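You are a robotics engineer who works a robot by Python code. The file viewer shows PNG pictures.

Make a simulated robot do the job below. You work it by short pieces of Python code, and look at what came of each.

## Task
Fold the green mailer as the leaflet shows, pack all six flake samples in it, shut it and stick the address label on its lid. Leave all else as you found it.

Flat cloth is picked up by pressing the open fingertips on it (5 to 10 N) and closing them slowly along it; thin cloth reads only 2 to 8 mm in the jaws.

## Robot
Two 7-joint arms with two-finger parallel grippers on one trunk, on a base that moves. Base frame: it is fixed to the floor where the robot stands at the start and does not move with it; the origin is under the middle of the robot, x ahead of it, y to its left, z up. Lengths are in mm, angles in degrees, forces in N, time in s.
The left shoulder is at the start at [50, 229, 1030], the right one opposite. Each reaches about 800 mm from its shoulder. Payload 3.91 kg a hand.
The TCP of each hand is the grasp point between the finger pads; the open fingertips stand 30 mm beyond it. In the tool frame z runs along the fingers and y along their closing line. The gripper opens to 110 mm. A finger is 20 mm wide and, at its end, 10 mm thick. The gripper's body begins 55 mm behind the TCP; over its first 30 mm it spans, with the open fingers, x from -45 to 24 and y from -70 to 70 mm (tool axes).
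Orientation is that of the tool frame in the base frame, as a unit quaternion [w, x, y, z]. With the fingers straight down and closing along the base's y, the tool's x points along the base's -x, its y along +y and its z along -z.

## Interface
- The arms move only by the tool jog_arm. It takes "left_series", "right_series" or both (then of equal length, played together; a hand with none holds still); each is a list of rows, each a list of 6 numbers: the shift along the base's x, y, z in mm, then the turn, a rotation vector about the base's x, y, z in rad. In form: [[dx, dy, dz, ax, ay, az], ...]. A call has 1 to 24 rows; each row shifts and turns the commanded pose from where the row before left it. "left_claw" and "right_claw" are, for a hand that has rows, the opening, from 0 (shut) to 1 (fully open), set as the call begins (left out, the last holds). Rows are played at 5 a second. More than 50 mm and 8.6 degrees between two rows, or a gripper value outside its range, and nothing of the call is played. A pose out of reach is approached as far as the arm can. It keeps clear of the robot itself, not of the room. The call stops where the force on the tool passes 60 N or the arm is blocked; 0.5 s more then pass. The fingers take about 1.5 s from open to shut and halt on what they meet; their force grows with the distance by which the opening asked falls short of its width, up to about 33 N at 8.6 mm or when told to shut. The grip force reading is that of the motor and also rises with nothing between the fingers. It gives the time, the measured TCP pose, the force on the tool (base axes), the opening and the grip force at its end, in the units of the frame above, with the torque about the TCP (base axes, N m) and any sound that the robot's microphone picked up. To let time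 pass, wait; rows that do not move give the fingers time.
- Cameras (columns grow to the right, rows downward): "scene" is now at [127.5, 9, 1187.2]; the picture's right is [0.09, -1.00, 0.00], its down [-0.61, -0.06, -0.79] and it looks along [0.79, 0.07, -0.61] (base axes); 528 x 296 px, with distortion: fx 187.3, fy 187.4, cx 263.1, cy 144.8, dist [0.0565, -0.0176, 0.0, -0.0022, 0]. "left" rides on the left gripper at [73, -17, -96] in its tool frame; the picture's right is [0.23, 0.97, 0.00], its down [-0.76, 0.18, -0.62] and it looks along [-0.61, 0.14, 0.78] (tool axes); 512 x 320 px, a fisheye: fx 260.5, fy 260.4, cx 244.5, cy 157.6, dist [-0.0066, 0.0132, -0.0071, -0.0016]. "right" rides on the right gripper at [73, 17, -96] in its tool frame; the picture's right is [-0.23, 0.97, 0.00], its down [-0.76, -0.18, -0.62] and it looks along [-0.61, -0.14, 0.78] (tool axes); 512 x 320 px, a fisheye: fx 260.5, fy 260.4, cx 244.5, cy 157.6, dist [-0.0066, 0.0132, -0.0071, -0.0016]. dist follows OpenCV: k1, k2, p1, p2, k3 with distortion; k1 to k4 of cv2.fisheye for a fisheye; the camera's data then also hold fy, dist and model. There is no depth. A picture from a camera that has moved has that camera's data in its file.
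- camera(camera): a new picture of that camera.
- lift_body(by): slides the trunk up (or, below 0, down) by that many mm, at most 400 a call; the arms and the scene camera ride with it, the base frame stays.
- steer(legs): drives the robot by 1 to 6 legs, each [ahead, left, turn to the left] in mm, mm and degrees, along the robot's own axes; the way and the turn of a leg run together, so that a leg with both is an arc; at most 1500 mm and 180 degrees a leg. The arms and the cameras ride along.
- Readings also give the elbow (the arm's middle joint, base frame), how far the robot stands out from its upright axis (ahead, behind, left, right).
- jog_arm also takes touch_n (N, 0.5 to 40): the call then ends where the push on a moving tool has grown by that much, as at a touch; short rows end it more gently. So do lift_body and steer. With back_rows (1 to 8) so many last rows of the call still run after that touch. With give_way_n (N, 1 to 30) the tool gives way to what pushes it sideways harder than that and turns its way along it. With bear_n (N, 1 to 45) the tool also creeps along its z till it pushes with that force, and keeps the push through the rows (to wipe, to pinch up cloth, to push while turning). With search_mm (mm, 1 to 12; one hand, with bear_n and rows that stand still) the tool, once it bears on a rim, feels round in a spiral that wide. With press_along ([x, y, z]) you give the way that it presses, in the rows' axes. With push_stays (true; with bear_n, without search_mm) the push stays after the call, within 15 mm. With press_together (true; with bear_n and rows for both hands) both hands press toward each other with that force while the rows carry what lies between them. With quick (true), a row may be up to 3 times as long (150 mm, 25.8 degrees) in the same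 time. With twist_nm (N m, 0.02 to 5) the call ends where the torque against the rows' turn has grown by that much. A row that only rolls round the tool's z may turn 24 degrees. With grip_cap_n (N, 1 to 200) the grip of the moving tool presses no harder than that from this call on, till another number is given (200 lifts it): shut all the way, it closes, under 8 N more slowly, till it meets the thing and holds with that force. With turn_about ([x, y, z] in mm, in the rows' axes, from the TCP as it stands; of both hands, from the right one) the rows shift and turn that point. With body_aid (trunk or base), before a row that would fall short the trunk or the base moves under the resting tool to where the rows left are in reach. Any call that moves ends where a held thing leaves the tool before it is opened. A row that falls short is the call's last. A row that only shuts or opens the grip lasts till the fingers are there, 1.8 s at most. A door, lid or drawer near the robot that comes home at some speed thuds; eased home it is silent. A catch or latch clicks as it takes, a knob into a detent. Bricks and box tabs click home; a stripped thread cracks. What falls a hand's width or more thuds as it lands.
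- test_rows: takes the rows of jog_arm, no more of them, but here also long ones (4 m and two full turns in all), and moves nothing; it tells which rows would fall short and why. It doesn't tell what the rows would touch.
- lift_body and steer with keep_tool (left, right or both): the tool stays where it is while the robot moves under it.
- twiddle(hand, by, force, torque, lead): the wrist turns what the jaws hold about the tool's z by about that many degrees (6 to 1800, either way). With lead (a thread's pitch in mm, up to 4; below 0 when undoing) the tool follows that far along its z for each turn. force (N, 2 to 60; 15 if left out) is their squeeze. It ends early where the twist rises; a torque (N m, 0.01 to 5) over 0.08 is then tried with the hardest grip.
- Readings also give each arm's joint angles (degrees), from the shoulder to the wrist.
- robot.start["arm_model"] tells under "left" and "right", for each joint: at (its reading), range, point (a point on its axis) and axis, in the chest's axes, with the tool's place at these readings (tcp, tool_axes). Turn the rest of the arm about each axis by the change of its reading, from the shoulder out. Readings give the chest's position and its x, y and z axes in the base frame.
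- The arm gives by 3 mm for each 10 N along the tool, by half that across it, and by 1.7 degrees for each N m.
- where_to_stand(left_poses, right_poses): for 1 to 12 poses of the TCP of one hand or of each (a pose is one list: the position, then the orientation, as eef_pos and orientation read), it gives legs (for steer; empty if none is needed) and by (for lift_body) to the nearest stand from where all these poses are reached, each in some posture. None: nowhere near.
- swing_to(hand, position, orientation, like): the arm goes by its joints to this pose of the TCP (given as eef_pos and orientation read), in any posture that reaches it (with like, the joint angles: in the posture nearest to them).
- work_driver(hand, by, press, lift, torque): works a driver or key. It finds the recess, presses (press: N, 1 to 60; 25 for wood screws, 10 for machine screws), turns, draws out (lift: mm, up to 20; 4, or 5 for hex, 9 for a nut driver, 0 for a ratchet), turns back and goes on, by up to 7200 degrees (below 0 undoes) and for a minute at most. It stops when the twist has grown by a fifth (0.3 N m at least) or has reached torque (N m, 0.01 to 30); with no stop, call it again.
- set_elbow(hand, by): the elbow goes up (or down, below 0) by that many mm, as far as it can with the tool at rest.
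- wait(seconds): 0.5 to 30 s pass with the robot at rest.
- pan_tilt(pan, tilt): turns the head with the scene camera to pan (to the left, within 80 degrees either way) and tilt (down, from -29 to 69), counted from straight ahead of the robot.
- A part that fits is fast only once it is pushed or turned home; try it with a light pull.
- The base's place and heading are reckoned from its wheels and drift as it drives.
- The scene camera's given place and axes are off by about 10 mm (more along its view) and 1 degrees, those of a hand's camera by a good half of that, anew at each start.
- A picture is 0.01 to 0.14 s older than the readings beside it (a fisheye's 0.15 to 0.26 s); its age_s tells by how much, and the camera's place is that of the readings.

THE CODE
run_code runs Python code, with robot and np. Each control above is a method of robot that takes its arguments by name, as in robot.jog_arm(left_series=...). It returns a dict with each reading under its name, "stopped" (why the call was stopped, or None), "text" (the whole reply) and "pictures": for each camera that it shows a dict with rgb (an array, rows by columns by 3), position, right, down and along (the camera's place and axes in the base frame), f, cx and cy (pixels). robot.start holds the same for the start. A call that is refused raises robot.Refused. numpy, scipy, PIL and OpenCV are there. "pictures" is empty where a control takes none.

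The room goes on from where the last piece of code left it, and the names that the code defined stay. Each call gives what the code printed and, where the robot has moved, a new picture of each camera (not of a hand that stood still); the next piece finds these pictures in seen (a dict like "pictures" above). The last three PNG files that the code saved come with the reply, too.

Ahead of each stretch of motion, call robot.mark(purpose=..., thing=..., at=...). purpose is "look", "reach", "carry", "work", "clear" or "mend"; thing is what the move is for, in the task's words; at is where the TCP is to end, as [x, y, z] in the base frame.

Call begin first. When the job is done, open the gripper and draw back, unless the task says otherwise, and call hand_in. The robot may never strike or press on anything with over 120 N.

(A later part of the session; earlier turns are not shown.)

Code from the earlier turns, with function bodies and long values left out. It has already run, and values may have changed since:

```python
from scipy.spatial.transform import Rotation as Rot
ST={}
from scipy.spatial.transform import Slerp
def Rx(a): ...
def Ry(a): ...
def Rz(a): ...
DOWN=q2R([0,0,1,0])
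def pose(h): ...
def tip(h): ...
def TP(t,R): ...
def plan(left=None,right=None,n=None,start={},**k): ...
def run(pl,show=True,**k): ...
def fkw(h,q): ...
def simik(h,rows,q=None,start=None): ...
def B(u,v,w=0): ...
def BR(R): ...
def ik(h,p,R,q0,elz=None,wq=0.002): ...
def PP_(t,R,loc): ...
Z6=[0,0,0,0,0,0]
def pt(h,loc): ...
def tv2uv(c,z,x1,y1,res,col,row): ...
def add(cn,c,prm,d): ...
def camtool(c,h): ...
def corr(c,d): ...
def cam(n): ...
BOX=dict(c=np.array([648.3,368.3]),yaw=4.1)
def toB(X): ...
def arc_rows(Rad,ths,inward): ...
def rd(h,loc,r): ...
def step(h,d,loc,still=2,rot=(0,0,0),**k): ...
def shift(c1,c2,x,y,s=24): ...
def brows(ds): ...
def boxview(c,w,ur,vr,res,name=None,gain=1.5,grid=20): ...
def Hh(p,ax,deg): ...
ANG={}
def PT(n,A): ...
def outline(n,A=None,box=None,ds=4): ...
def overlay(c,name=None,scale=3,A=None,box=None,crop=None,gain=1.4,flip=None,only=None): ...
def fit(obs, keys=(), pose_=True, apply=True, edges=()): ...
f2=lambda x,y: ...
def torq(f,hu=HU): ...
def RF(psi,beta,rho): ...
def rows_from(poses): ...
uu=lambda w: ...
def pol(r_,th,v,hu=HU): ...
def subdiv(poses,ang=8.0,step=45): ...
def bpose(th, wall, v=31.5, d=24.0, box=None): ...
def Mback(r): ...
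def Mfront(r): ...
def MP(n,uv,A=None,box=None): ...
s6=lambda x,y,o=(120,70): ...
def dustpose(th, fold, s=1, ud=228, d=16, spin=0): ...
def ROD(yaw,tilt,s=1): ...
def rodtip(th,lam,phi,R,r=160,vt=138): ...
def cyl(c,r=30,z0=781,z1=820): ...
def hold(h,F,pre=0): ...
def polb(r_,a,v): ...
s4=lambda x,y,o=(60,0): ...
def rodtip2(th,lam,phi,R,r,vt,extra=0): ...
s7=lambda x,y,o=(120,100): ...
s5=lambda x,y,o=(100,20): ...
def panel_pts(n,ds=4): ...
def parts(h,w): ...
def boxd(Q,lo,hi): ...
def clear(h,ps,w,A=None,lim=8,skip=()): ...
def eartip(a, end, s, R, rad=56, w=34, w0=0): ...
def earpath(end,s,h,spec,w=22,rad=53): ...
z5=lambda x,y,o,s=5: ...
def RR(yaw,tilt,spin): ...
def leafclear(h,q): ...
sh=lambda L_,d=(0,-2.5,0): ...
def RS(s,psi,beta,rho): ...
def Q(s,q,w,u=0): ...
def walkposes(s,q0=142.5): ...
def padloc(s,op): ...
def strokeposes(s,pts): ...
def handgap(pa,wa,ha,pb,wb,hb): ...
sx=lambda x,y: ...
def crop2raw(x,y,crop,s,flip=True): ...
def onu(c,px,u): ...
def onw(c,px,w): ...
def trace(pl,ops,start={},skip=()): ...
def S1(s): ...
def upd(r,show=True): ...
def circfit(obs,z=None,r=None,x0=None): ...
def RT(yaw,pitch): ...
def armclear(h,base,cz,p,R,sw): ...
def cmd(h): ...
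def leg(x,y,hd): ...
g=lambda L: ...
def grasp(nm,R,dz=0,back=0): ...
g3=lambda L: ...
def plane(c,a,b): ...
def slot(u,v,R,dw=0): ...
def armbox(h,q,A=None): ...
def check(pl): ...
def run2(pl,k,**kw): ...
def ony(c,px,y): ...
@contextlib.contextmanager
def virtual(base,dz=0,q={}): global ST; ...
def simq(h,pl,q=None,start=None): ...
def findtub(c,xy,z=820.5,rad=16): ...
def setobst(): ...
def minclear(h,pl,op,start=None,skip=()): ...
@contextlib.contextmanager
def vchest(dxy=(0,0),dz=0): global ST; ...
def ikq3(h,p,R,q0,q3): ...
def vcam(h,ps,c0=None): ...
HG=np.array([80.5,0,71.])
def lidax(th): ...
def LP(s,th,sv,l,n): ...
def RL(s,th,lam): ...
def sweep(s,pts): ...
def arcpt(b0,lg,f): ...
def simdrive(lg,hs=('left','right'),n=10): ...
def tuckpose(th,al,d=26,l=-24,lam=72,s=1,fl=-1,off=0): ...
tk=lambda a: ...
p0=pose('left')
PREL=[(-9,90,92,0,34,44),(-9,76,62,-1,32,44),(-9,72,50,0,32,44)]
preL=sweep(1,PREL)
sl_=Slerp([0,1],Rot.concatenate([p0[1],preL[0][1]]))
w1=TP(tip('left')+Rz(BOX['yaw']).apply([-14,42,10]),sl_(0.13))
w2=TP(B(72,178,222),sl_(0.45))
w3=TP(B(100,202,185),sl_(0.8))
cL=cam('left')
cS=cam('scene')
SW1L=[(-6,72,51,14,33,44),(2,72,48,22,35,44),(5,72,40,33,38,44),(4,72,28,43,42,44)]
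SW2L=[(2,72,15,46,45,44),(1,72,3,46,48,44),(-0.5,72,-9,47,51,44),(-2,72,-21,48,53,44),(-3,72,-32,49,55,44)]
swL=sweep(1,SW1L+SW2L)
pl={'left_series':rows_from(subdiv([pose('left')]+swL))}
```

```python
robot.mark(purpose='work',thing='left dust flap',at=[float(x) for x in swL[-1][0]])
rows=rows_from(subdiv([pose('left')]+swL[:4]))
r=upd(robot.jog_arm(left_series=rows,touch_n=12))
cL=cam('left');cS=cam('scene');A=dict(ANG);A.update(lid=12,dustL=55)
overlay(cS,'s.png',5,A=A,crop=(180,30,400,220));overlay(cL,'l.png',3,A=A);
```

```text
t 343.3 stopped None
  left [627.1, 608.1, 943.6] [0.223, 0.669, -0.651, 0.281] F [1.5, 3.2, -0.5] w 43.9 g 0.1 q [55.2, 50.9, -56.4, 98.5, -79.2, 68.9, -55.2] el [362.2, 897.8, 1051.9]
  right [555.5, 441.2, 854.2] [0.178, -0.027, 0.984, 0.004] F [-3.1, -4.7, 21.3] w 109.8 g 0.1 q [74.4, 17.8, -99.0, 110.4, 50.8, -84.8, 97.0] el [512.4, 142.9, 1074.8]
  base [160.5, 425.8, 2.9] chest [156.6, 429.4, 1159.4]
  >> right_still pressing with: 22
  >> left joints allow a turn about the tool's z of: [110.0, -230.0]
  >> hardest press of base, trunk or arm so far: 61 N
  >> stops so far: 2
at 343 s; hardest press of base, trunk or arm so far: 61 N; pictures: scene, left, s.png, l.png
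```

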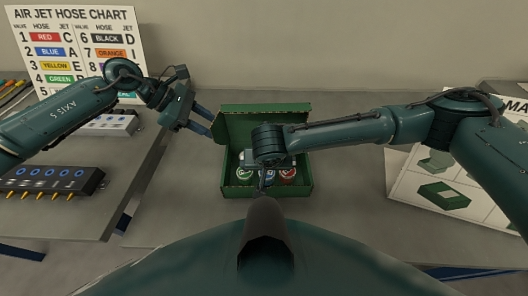

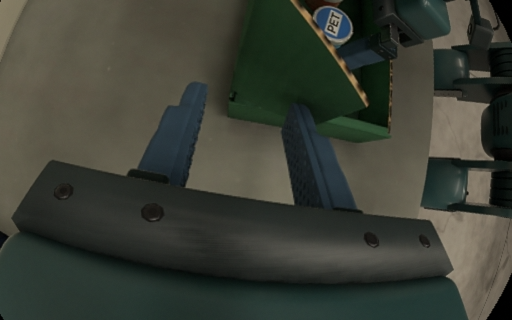

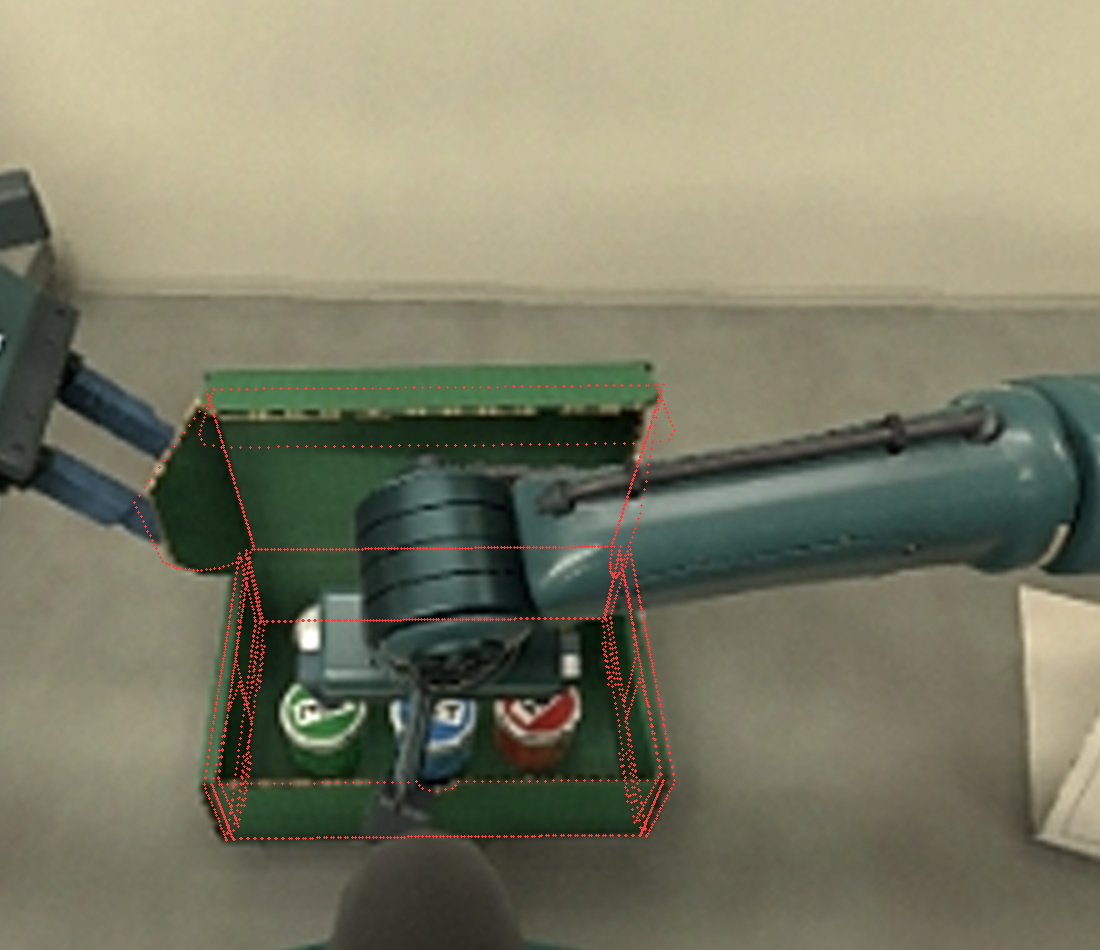

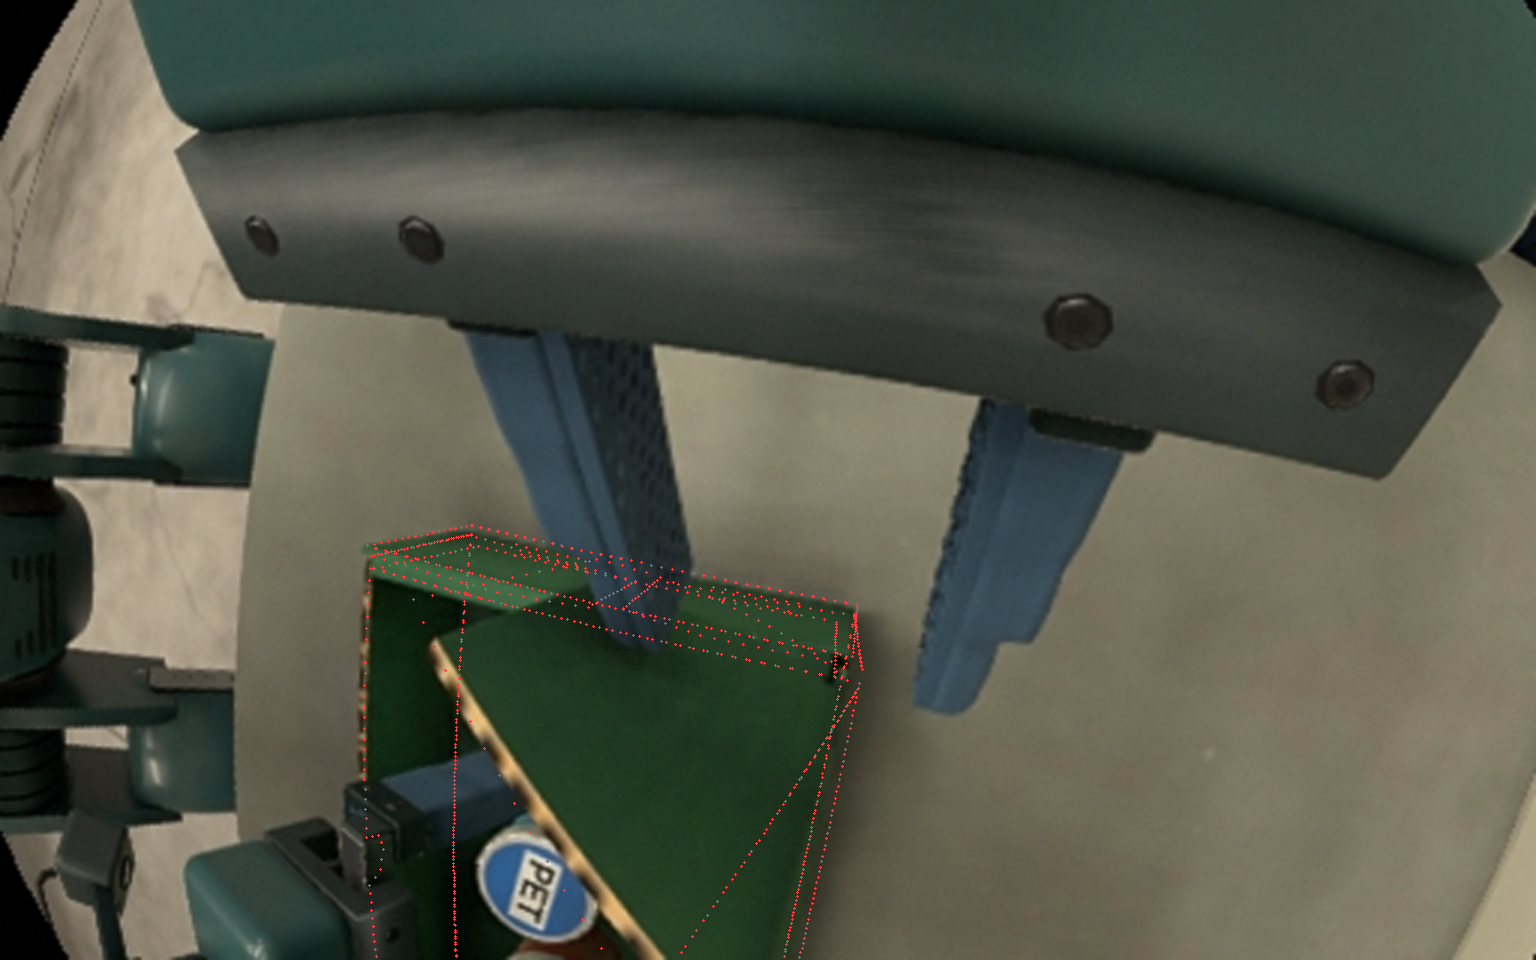

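```python
rows=rows_from(subdiv(swL[3:]))
r=upd(robot.jog_arm(left_series=rows,touch_n=12),False);print(ST['left_force'],ST['left_gripper_width'])
if not r['stopped']:
    r=upd(robot.jog_arm(left_series=[Z6]*3,left_claw=27/110))
cL=cam('left');cS=cam('scene');A=dict(ANG);A.update(lid=1,dustL=140)
overlay(cS,'s.png',5,A=A,crop=(180,30,400,220));overlay(cL,'l.png',3,A=A);print(ST['left_torque'])
```

```text
[-0.3, 2.5, -0.1] 44.6
t 347.1 stopped None
  left [634.8, 551.7, 940.8] [0.336, 0.648, -0.606, 0.316] F [-1.2, 3.2, 0.5] w 33.2 g 20.4 q [52.2, 42.6, -55.7, 91.1, -70.0, 65.7, -58.4] el [381.6, 867.5, 1022.9]
  right [555.5, 441.2, 854.2] [0.18, -0.028, 0.983, 0.005] F [0.0, -5.3, 22.6] w 109.8 g 0.1 q [74.3, 17.8, -99.1, 110.4, 50.3, -84.7, 97.1] el [509.8, 144.7, 1078.4]
  base [160.5, 425.9, 2.9] chest [156.6, 428.1, 1162.8]
  >> left_mean force: [-0.6, 2.19, 0.45]
  >> right_mean force: [-0.52, -4.74, 22.79]
  >> right_still pressing with: 22
  >> left joints allow a turn about the tool's z of: [110.0, -280.0]
  >> hardest press of base, trunk or arm so far: 61 N
  >> stops so far: 2
[0.01, 0.07, -0.54]
at 347 s; hardest press of base, trunk or arm so far: 61 N; pictures: scene, left, s.png, l.png
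```

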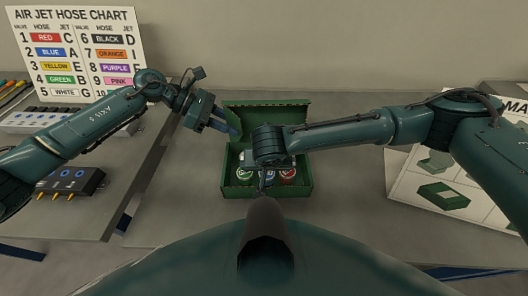

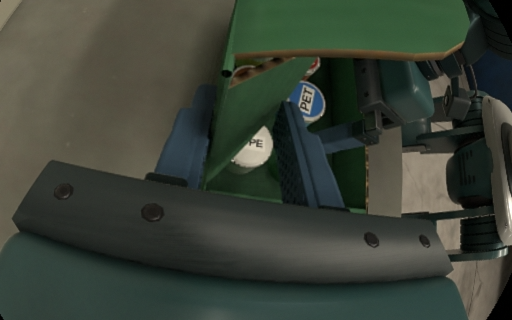

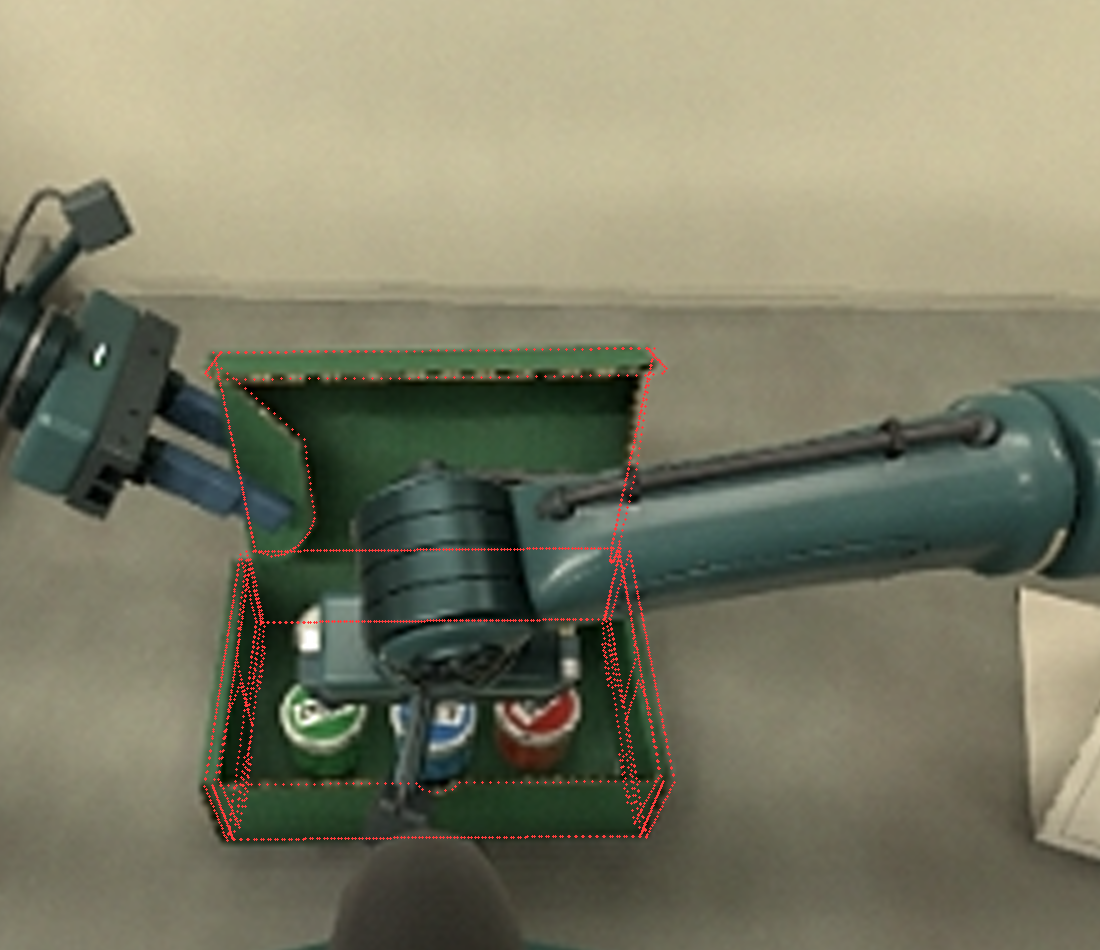

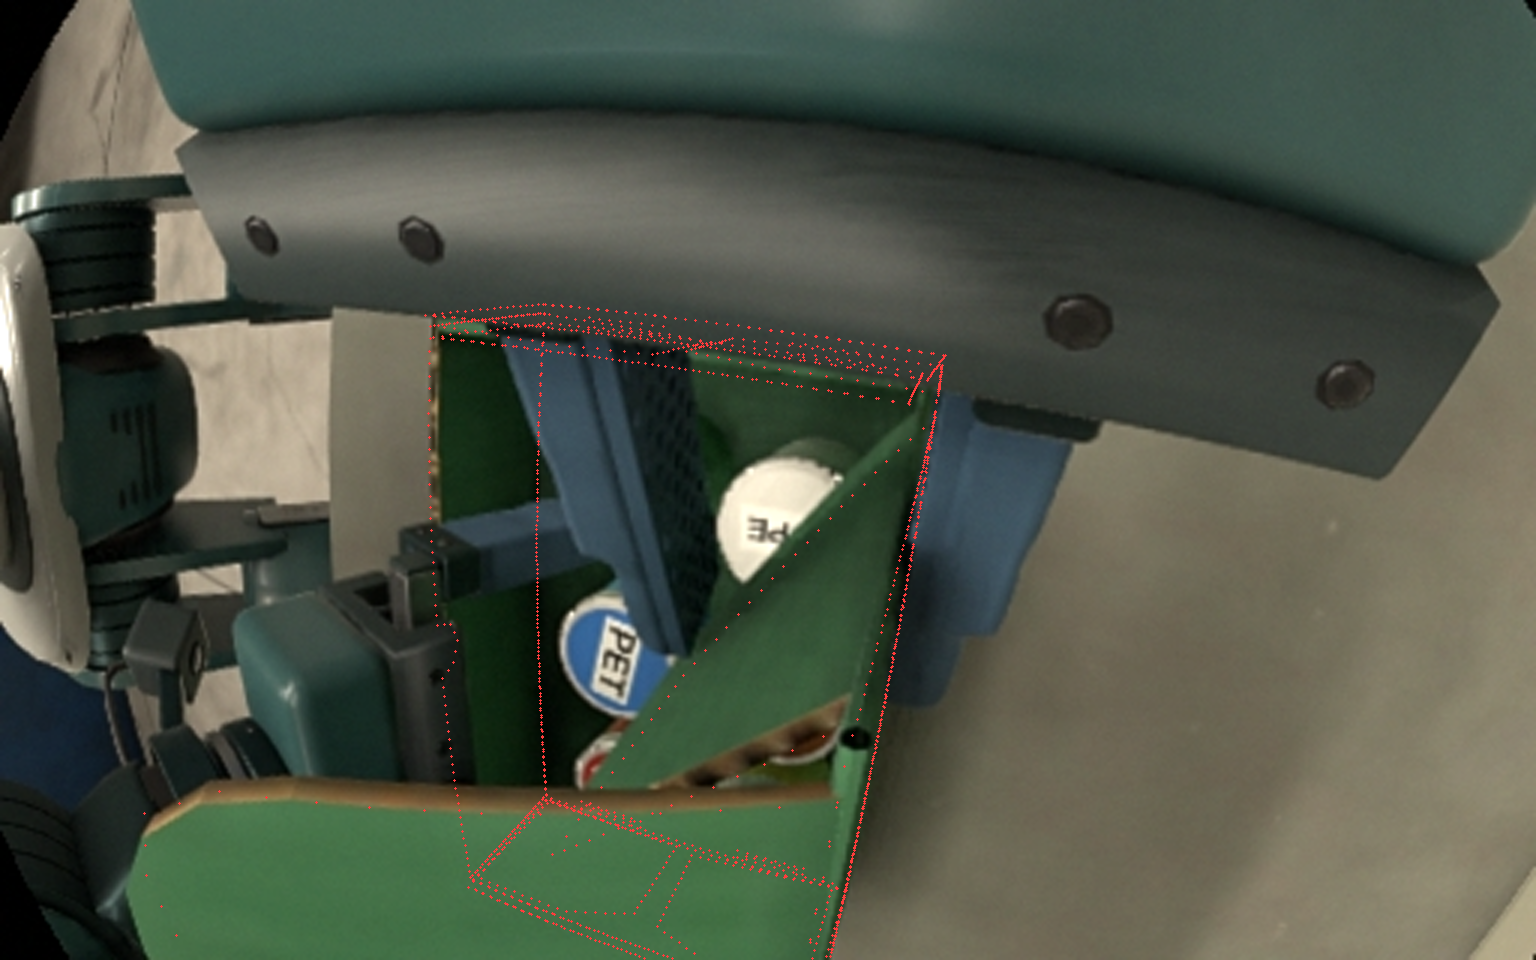

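```python
ANG.update(dustL=103,lid=0.5,tuck=66)
OP=82;VL=8
def RB(be,t=0): return BR(Ry(-be)*Rx(-t)*Rz(90)*DOWN)
def lidpt(th,d1,n=0,v=0,H=None):
    es,en=lidax(th);return (HG if H is None else H)+(146.7-d1)*es+n*en+[0,v,0]
def tuckpt(th,al,d,n=0,v=0,H=None):
    et,ey=lidax(th+al);return lidpt(th,0,0,v,H)+d*et+n*ey
def onlid(th,d1,be,t=0,gap=0,v=VL,H=None):
    return PP_(B(*lidpt(th,d1,-1.5-gap,v,H)),RB(be,t),[-10*np.sign(t)*min(abs(t)/10,1),-OP/2,30])
from scipy.optimize import brentq
def ontuck(th,al,d2,gap=0.5,v=VL,H=None):
    P2=tuckpt(th,al,d2,-1.5,v,H);es,en=lidax(th);H_=HG if H is None else H
    f=lambda be:-(P2+OP*np.array([np.cos(np.radians(be)),0,np.sin(np.radians(be))])-H_)@en-1.5-gap
    be=brentq(f,-40,50);P1=P2+OP*np.array([np.cos(np.radians(be)),0,np.sin(np.radians(be))])
    return PP_(B(*P2),RB(be),[0,OP/2,30]),be,146.7-(P1-H_)@es
for th,al in [(58,66),(59,80),(61,94),(63,102),(67,103),(70,103),(73,102)]:
    p,be,d1=ontuck(th,al,38);print(th,al,'beta',round(be,1),'d1',round(d1),'P2',tuckpt(th,al,38,-1.5).round(1),'tip',tuckpt(th,al,59.5,-1.5).round(1))
p0=cmd('left')
o1=TP(B(67,124,160),BR(Rx(-47)*Rz(90)*DOWN))
o2=onlid(-3,22,0,30,gap=9,v=140)
o3=onlid(-3,20,0,22,gap=9,v=95)
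o4=onlid(-3,20,0,18,gap=7,v=VL+8)
PH1=[(4,20,0,17),(14,20,0,15),(24,20,0,12),(34,20,-1,8),(43,20,-3,4),(50,22,-5,0)]
ph1=[onlid(*x) for x in PH1]
plL=plan(left=[o1,o2,o3,o4],start={'left':p0},step=30)
trace(plL,{'left':lambda i:55 if i<3 else OP},start={'left':p0});q_,i=simq('left',plL,start=p0);print(i)
ph2=[ontuck(*x,38)[0] for x in [(58,66),(59,80),(61,94),(63,102),(67,103),(73,102)]]
for o in simik('left',rows_from([o4]+ph1+ph2),q_,o4): print(o[0].round(),round(o[1],3),fkw('left',o[0])[0][3].round())
for x,p in zip(PH1,ph1):
    A=dict(ANG);A.update(lid=x[0]+3.5);print(x,clear('left',p,OP,A,lim=14))
```

```text
58 66 beta -5.9 d1 57 P2 [-76.3   0.  128.7] tip [-94.1   0.  116.7]
59 80 beta -2.5 d1 64 P2 [-71.3   0.  118.9] tip [-85.4   0.  102.6]
61 94 beta 0.2 d1 73 P2 [-65.2   0.  108.3] tip [-74.3   0.   88.8]
63 102 beta 1.8 d1 78 P2 [-61.5   0.  101.3] tip [-67.1   0.   80.5]
67 103 beta 5.7 d1 79 P2 [-62.6   0.   91.2] tip [-66.3   0.   70. ]
70 103 beta 8.7 d1 79 P2 [-63.5   0.   83.6] tip [-66.1   0.   62.3]
73 102 beta 11.8 d1 78 P2 [-64.6   0.   76.2] tip [-66.5   0.   54.7]
0  l [ 67.  92. 146.] ['tip+/dustL:-6', 'fin+/dustL:4'] 50
1  l [ 67. 119. 155.] [] 67
2  l [ 64. 126. 173.] ['tip-/lid:8', 'tip-/dustL:8'] 72
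3  l [ 58. 129. 193.] [] 67
4  l [ 57. 128. 200.] [] 66
5  l [ 57. 102. 201.] ['tip-/lid:8', 'tip-/tuck:8'] 48
6  l [ 56.  75. 201.] ['tip-/lid:8', 'tip-/tuck:8', 'fin-/tuck:8'] 29
7  l [ 56.  48. 200.] ['tip-/lid:7', 'tip-/tuck:7', 'fin-/lid:8', 'fin-/tuck:8'] 20
8  l [ 55.  20. 200.] ['tip-/lid:6', 'tip-/tuck:6', 'fin-/lid:7', 'fin-/tuck:7'] 17
9  l [ 55.   6. 200.] ['tip-/lid:6', 'tip-/tuck:6', 'fin-/lid:7', 'fin-/tuck:6'] 17
{'err': np.float64(0.001), 'leaf': [446, 344], 'box': 111, 'q': [79.0, 22.0, -71.0, 92.0, -93.0, 89.0, -22.0], 'el': [479.0, 775.0, 1114.0]}
[ 79.  22. -71.  97. -93.  89. -17.] 0.0 [ 480.  773. 1114.]
[ 79.  22. -72. 101. -94.  90. -13.] 0.0 [ 480.  773. 1115.]
[ 80.  21. -74. 105. -95.  92.  -8.] 0.0 [ 481.  769. 1115.]
[ 80.  20. -76. 107. -95.  95.  -4.] 0.0 [ 484.  761. 1115.]
[ 80.  18. -78. 107. -94.  97.  -2.] 0.0 [ 487.  753. 1114.]
[ 80.  17. -81. 106. -93.  99.  -1.] 0.0 [ 489.  744. 1113.]
[ 77.  16. -82. 100. -96.  97.  -6.] 0.0 [ 487.  742. 1097.]
[  77.   17.  -84.  102. -100.   95.   -5.] 0.0 [ 486.  744. 1095.]
[  76.   17.  -85.  102. -103.   94.   -5.] 0.0 [ 485.  745. 1093.]
[  76.   17.  -86.  103. -105.   93.   -5.] 0.001 [ 485.  745. 1091.]
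[  75.   17.  -87.  106. -109.   92.   -2.] 0.0 [ 483.  747. 1088.]
[  75.   17.  -90.  110. -117.   91.    3.] 0.0 [ 482.  748. 1085.]
(4, 20, 0, 17) ['tip-/lid:-0', 'tip-/tuck:1', 'fin-/lid:3', 'fin-/tuck:3']
(14, 20, 0, 15) ['tip-/lid:0', 'tip-/tuck:5', 'fin-/lid:6', 'fin-/tuck:6']
(24, 20, 0, 12) ['tip+/tuck:12', 'tip-/lid:0', 'tip-/tuck:8', 'fin+/tuck:13', 'fin-/lid:10', 'fin-/tuck:10']
(34, 20, -1, 8) ['tip+/tuck:10', 'tip-/lid:0', 'tip-/tuck:11', 'fin-/lid:14', 'fin-/tuck:14']
(43, 20, -3, 4) ['tip+/tuck:13', 'tip-/lid:0', 'tip-/tuck:14']
(50, 22, -5, 0) ['tip-/lid:0']
at 347 s; hardest press of base, trunk or arm so far: 61 N; pictures: none, as the robot has not moved
```

```python
TL=12;VL=5
def ontuck(th,al,d2,gap=0.5,v=VL,H=None,t=TL):
    P2=tuckpt(th,al,d2,-1.5,v,H);es,en=lidax(th);H_=HG if H is None else H
    f=lambda be:-(P2+OP*np.array([np.cos(np.radians(be)),0,np.sin(np.radians(be))])-H_)@en-1.5-gap
    be=brentq(f,-40,50);P1=P2+OP*np.array([np.cos(np.radians(be)),0,np.sin(np.radians(be))])
    return PP_(B(*P2),RB(be,t),[-10,OP/2,30]),be,146.7-(P1-H_)@es
LS=[onlid(50,22,-5,TL,v=VL)]+[ontuck(*x,38)[0] for x in [(58,66),(63,102),(73,102)]]+[onlid(80,50,-3,TL,v=VL),onlid(90,45,-3,TL,v=VL)]
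def backpose(pit,roll,v,op,u=82,w=55): return PP_(B(u,v,w),BR(Rx(roll)*Ry(-pit)*DOWN),[10,op/2+5,30])
A=dict(ANG);A.update(lid=48+3.5)
for pit in (-8,-14,-20):
  for roll,v,op in ((0,10,110),(12,15,100),(25,10,40),(35,10,0)):
    bp=backpose(pit,roll,v,op)
    q,e=ikq3('right',bp[0],bp[1],np.array(ST['right_joint angles']),-95)
    print(pit,roll,v,op,[handgap(p,OP,'left',bp,op,'right')[0] for p in LS],round(e,1),q.round(),clear('right',bp,op,A,lim=12,skip=('back','base','ebL','ebR','outR','inR','strR')),leafclear('right',q))
```

```text
-8 0 10 110 [-4, -4, -5, -4, -1, 2] 0.0 [ 80.  14. -95.  67.  90. -84.  53.] ['tip+/lid:2', 'tip-/lid:2', 'tip-/dustR:3', 'fin+/lid:8', 'fin-/lid:8', 'fin-/dustR:8'] (127, 257)
-8 12 15 100 [15, 11, -3, 14, 13, 16] 0.0 [ 78.  18. -95.  69.  97. -74.  48.] ['tip+/lid:2', 'fin+/lid:7', 'fin-/lid:5', 'fin-/dustR:6'] (114, 243)
-8 25 10 40 [20, 18, 5, 18, 17, 21] 0.0 [ 77.  21. -95.  70. 106. -64.  40.] ['tip+/lid:2', 'tip-/lid:12', 'fin+/lid:5', 'fin-/lid:5'] (107, 217)
-8 35 10 0 [25, 23, 8, 22, 20, 23] 0.0 [ 75.  22. -95.  70. 115. -58.  32.] ['tip+/lid:2', 'tip-/lid:3', 'fin+/lid:4', 'fin-/lid:3', 'body/lid:6', 'body/dustR:11'] (99, 196)
-14 0 10 110 [9, -4, -4, -1, 2, 7] 0.0 [ 80.  10. -95.  58.  95. -88.  47.] ['tip+/lid:4', 'tip-/lid:4', 'tip-/dustR:4', 'fin+/lid:10', 'fin-/lid:10', 'fin-/dustR:10'] (136, 260)
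-14 12 15 100 [24, 16, 15, 15, 17, 21] 0.0 [ 78.  15. -95.  60. 102. -79.  41.] ['tip+/lid:3', 'fin+/lid:8', 'fin-/lid:9', 'fin-/dustR:10'] (121, 248)
-14 25 10 40 [29, 20, 16, 20, 22, 27] 0.0 [ 76.  17. -95.  61. 112. -71.  34.] ['tip+/lid:3', 'fin+/lid:7', 'fin-/lid:9'] (114, 222)
-14 35 10 0 [34, 24, 18, 26, 28, 32] 0.0 [ 75.  18. -95.  61. 121. -66.  26.] ['tip+/lid:4', 'tip-/lid:5', 'fin+/lid:6', 'fin-/lid:6'] (106, 204)
-20 0 10 110 [26, -4, -2, 12, 15, 22] 0.0 [ 79.   5. -95.  47.  99. -93.  41.] ['tip+/lid:5', 'tip-/lid:5', 'tip-/dustR:6', 'fin+/lid:11', 'fin-/lid:11', 'fin-/dustR:11'] (150, 263)
-20 12 15 100 [36, 19, 16, 19, 24, 31] 0.0 [ 77.  10. -95.  50. 107. -85.  35.] ['tip+/lid:5', 'fin+/lid:10'] (132, 255)
-20 25 10 40 [41, 28, 23, 25, 30, 36] 0.0 [ 76.  12. -95.  50. 117. -78.  27.] ['tip+/lid:5', 'fin+/lid:9'] (124, 231)
-20 35 10 0 [46, 33, 28, 32, 36, 42] 0.0 [ 75.  13. -95.  50. 125. -74.  20.] ['tip+/lid:5', 'tip-/lid:7', 'fin+/lid:8', 'fin-/lid:8'] (119, 215)
at 347 s; hardest press of base, trunk or arm so far: 61 N; pictures: none, as the robot has not moved
```

```python
BP=backpose(-17,25,8,40)
p0=cmd('left')
a1=onlid(-3,70,0,52,gap=15,v=84)
a2=onlid(-3,28,0,36,gap=15,v=92)
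a3=onlid(-3,20,0,20,gap=14,v=60)
a4=onlid(-3,20,0,16,gap=8,v=VL+2)
c0=cmd('right')
WAIT=PP_(B(112,-200,95),BR(Rx(15)*Ry(8)*DOWN),[0,0,30])
Rw_=[(pose('right')[0]+[-7,0,25],c0[1]),TP(B(-28,-30,108),RT(3.2,20)),TP(B(-28,-150,122),BR(Rx(5)*Ry(-14)*DOWN)),TP(B(25,-205,112),BR(Rx(10)*Ry(-4)*DOWN)),WAIT]
pl=plan(left=[a1,a2,a3,a4],right=Rw_,start={'left':p0,'right':c0},step=32)
trace(pl,{'left':OP,'right':lambda i:110 if i<3 else 80 if i<6 else 40},start={'left':p0,'right':c0});check(pl)
print(minclear('right',pl,110,start=c0),minclear('left',pl,OP,start=p0))
```

```text
0  l [ 63.  78. 148.] ['tip+/dustL:3', 'fin+/dustL:4'] r [-9. -0. 49.] ['tip+/green:6', 'tip-/red:4'] 29
1  l [ 60.  78. 159.] ['tip+/dustL:7', 'fin+/dustL:8'] r [-16.  -4.  78.] [] 31
2  l [ 60.  80. 170.] ['tip+/dustL:7', 'fin+/dustL:8'] r [-26. -20. 102.] [] 47
3  l [ 61.  81. 181.] ['tip+/dustL:7'] r [-29. -47. 112.] [] 68
4  l [ 62.  83. 190.] ['tip+/dustL:7'] r [-30. -76. 117.] [] 95
5  l [ 62.  84. 195.] ['tip+/dustL:6'] r [ -30. -106.  120.] [] 124
6  l [ 63.  82. 197.] ['tip+/dustL:7'] r [ -29. -135.  122.] [] 150
7  l [ 63.  74. 199.] [] r [ -24. -164.  121.] [] 171
8  l [ 62.  63. 200.] [] r [  -7. -187.  118.] [] 182
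9  l [ 62.  51. 200.] [] r [  15. -203.  114.] [] 173
10  l [ 60.  36. 200.] [] r [  43. -205.  109.] [] 161
11  l [ 59.  21. 200.] [] r [  70. -205.  103.] [] 150
12  l [ 57.   5. 200.] ['tip-/lid:8', 'tip-/tuck:8'] r [  98. -202.   98.] [] 138
13  l [ 56.  -3. 200.] ['tip-/lid:7', 'tip-/tuck:7', 'fin-/lid:8', 'fin-/tuck:7'] r [ 112. -200.   95.] [] 132
left arm-box 111
right arm-box 82
left q_end [ 81.  20. -73.  91. -93.  89. -21.] maxerr 0.0 elbow [ 485.  763. 1122.] leaflet clear (arm,hand) [433 331]
right q_end [ 80.  39. -85.  72. 100. -85.  30.] maxerr 0.0 elbow [ 476.   34. 1121.] leaflet clear (arm,hand) [61 75]
14 rows: every row is in reach
{'white': 12, 'green': 0, 'yellow': 14, 'red': 1, 'blue': 28, 'lid': 28, 'dustR': 28} {'dustL': 1, 'lid': 7, 'tuck': 7}
at 347 s; hardest press of base, trunk or arm so far: 61 N; pictures: scene
```

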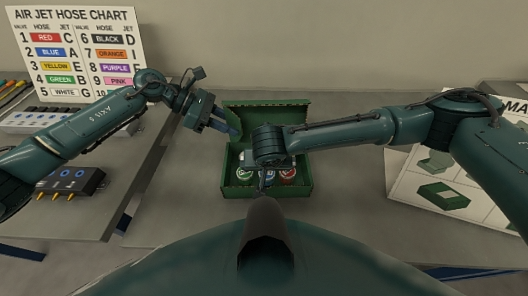

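```python
robot.mark(purpose='reach',thing="mailer's lid",at=[float(x) for x in a4[0]])
r=upd(robot.jog_arm(left_series=[Z6],left_claw=OP/110),False);print(ST['left_gripper_width'])
r=run2(pl,3,right_claw=40/110)
cL=cam('left');cS=cam('scene');cR=cam('right')
overlay(cS,'s.png',5,crop=(180,30,400,220));overlay(cL,'l.png',3);overlay(cR,'r.png',3);
```

```text
82.2
t 352.5 stopped None
  left [627.6, 454.6, 1009.5] [0.093, 0.723, -0.677, 0.107] F [0.2, 0.2, 0.4] w 82.2 g 0.1 q [80.7, 20.3, -72.4, 91.8, -93.6, 89.0, -19.5] el [486.6, 763.7, 1119.1]
  right [698.5, 241.4, 904.9] [-0.08, -0.038, 0.987, 0.131] F [0.1, 0.5, 0.0] w 40.2 g 0.1 q [78.7, 39.2, -85.1, 71.9, 100.1, -84.9, 29.6] el [477.4, 36.1, 1115.4]
  base [160.5, 425.9, 2.9] chest [156.9, 428.2, 1160.1]
  >> left joints allow a turn about the tool's z of: [150.0, -190.0]
  >> right joints allow a turn about the tool's z of: [140.0, -200.0]
  >> hardest press of base, trunk or arm so far: 61 N
  >> stops so far: 2
at 352 s; hardest press of base, trunk or arm so far: 61 N; pictures: scene, right, left, s.png, l.png, r.png
```

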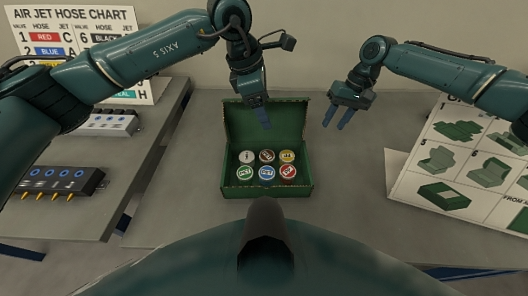

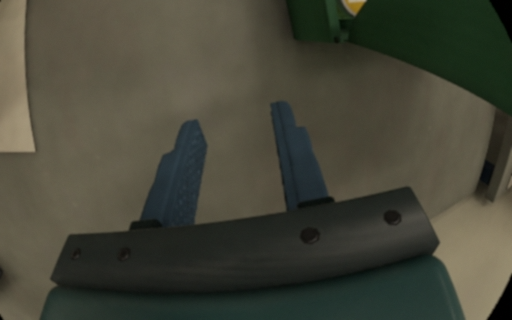

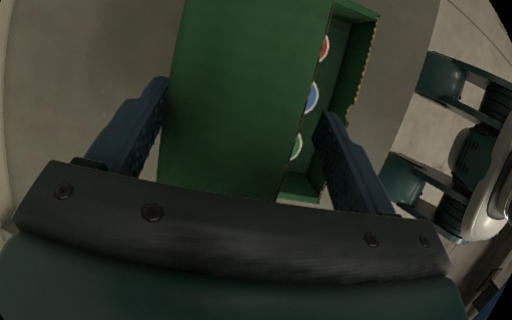

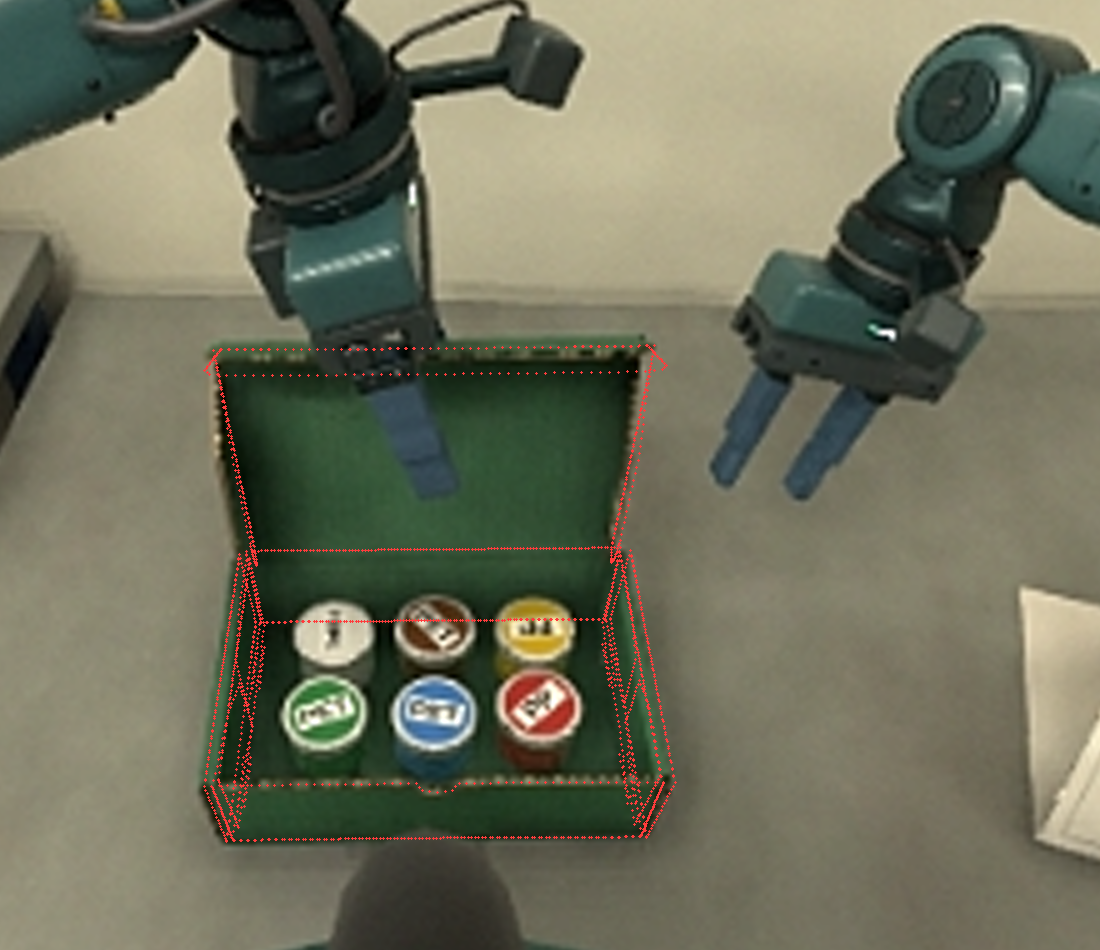

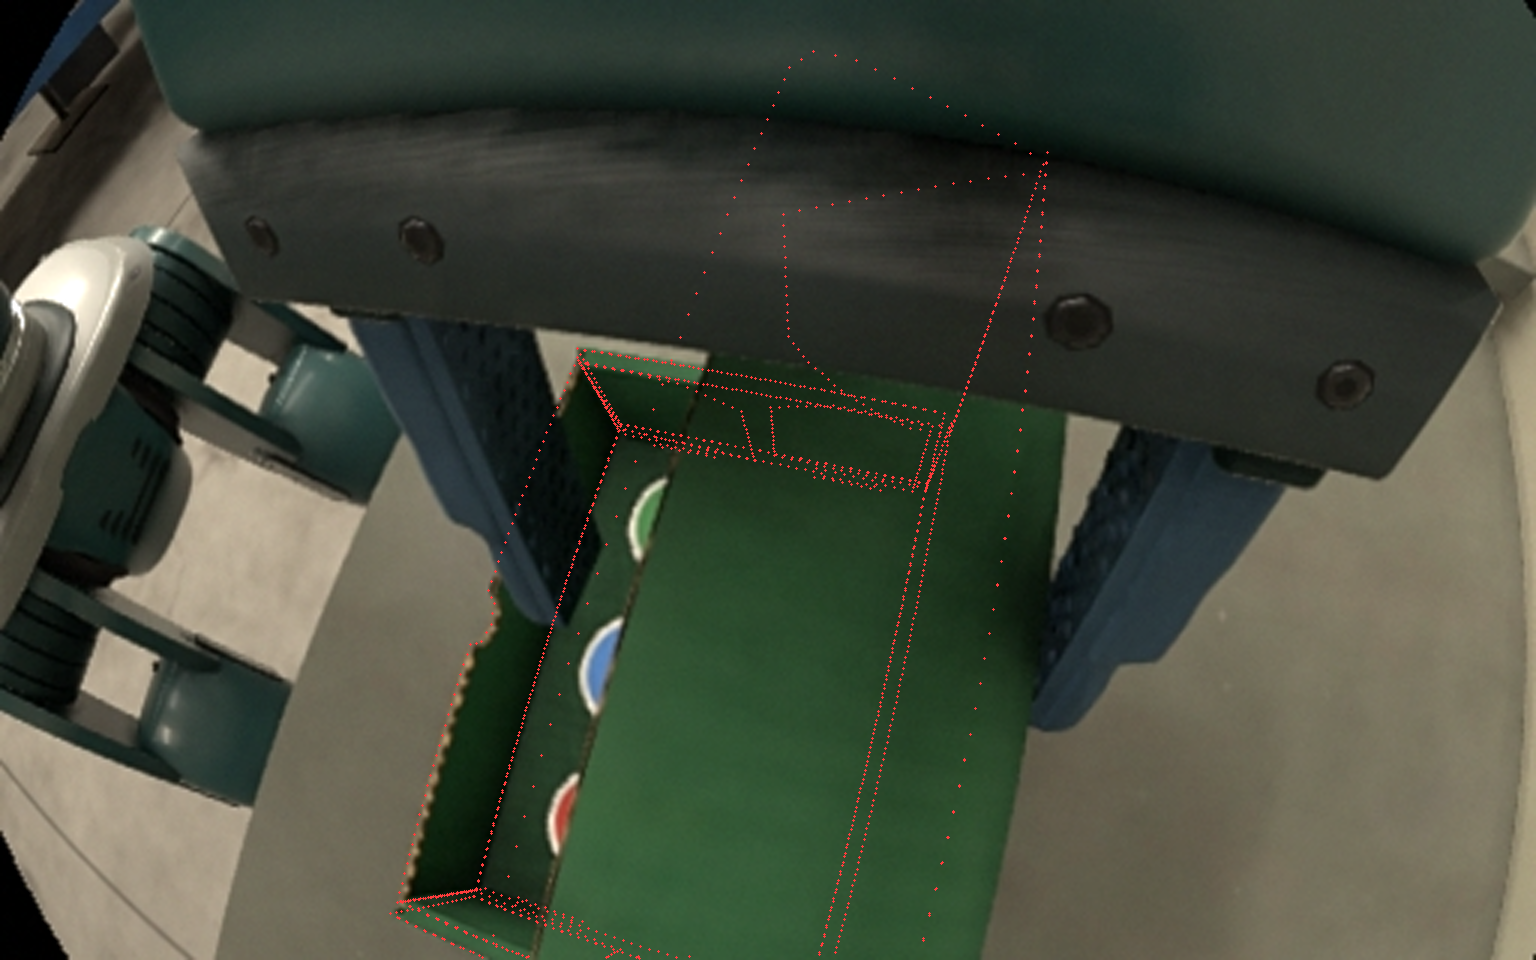

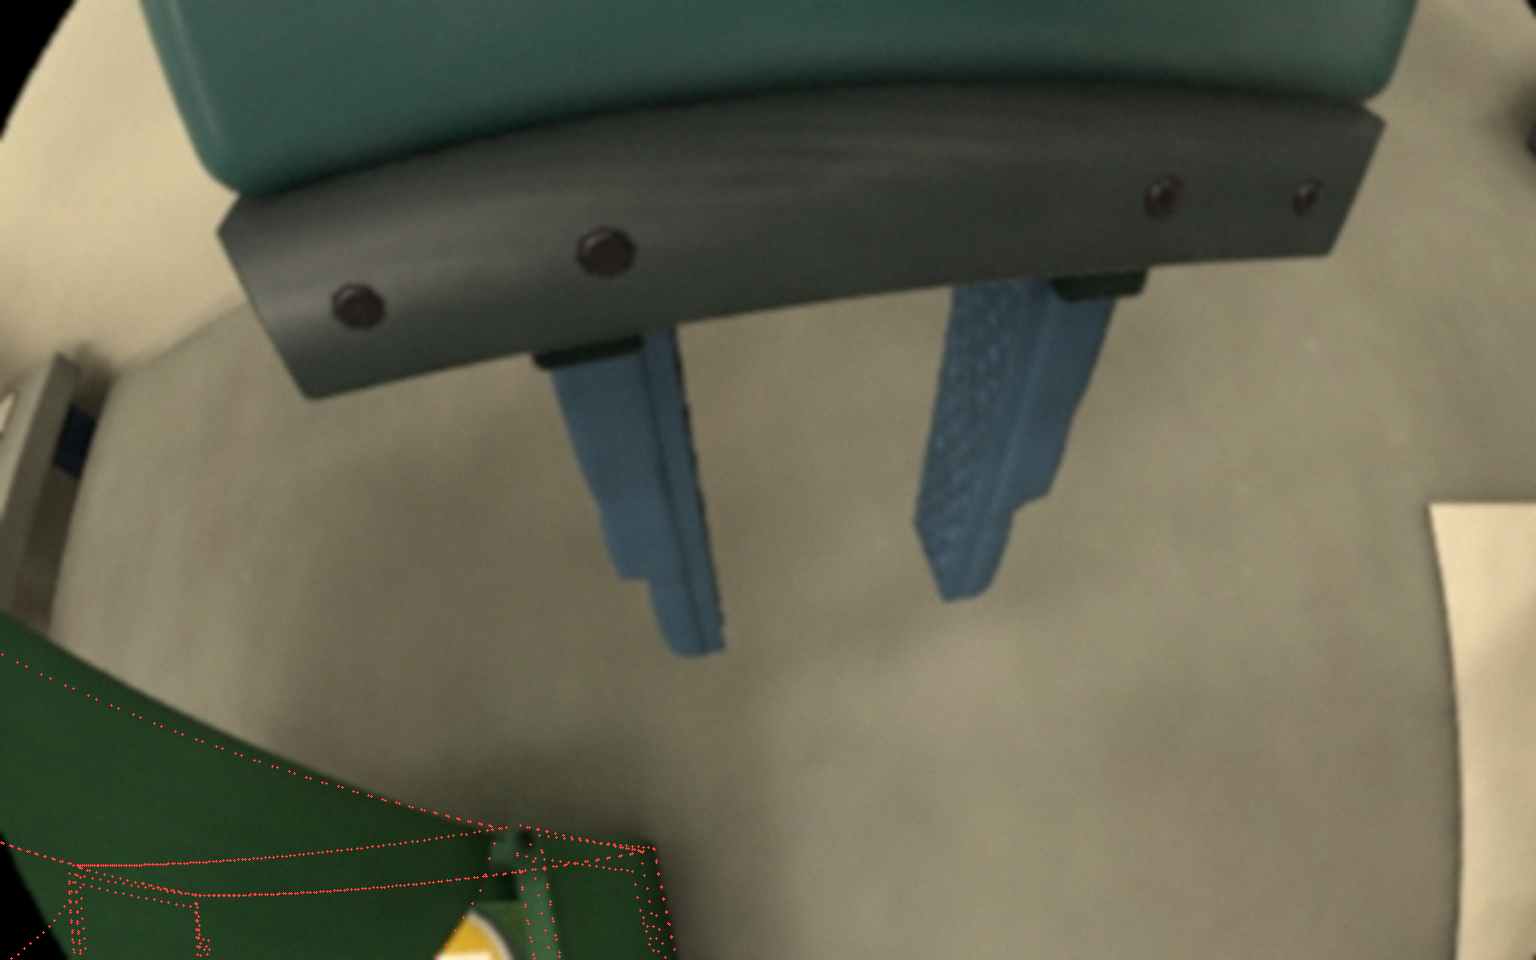

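```python
PH1=[(4,20,0,16),(14,20,0,15),(24,20,0,14),(34,20,-1,13),(43,20,-3,12),(51,23,-5,12)]
ph1=[onlid(*x,v=VL) for x in PH1]
robot.mark(purpose='work',thing="mailer's lid",at=[float(x) for x in ph1[-1][0]])
pl={'left_series':rows_from(subdiv([pose('left')]+ph1))};print(len(pl['left_series']))
r=upd(robot.jog_arm(**pl,touch_n=8))
ANG.update(lid=51+3.5)
cL=cam('left');cS=cam('scene');cR=cam('right')
overlay(cS,'s.png',5,crop=(180,30,400,220));overlay(cL,'l.png',3);overlay(cR,'r.png',3,gain=2);
```

```text
6
t 358.0 stopped stopped in row 6 (left hand): the force on the tool changed by as much as was asked; the commanded pose now lies on the row's line, as far along as the tool got
  left [522.8, 442.0, 973.9] [0.089, 0.725, -0.681, 0.06] F [0.9, -0.5, 5.2] w 84.1 g 5.8 q [77.0, 21.9, -76.4, 111.2, -95.1, 90.4, -2.0] el [479.6, 771.7, 1101.8]
  right [698.0, 241.3, 905.1] [-0.079, -0.038, 0.988, 0.129] F [-0.8, -0.1, -0.3] w 40.2 g 0.1 q [78.8, 39.3, -85.1, 72.2, 100.0, -84.8, 29.8] el [477.4, 36.1, 1115.4]
  base [160.5, 425.8, 2.9] chest [156.7, 428.2, 1160.0]
  >> left joints allow a turn about the tool's z of: [170.0, -180.0]
  >> hardest press of base, trunk or arm so far: 61 N
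  >> stops so far: 2
  >> stopped in row 6 (left hand): the force on the tool changed by as much as was asked; the commanded pose now lies on the row's line, as far along as the tool got
at 358 s; hardest press of base, trunk or arm so far: 61 N; pictures: scene, left, s.png, l.png, r.png
```

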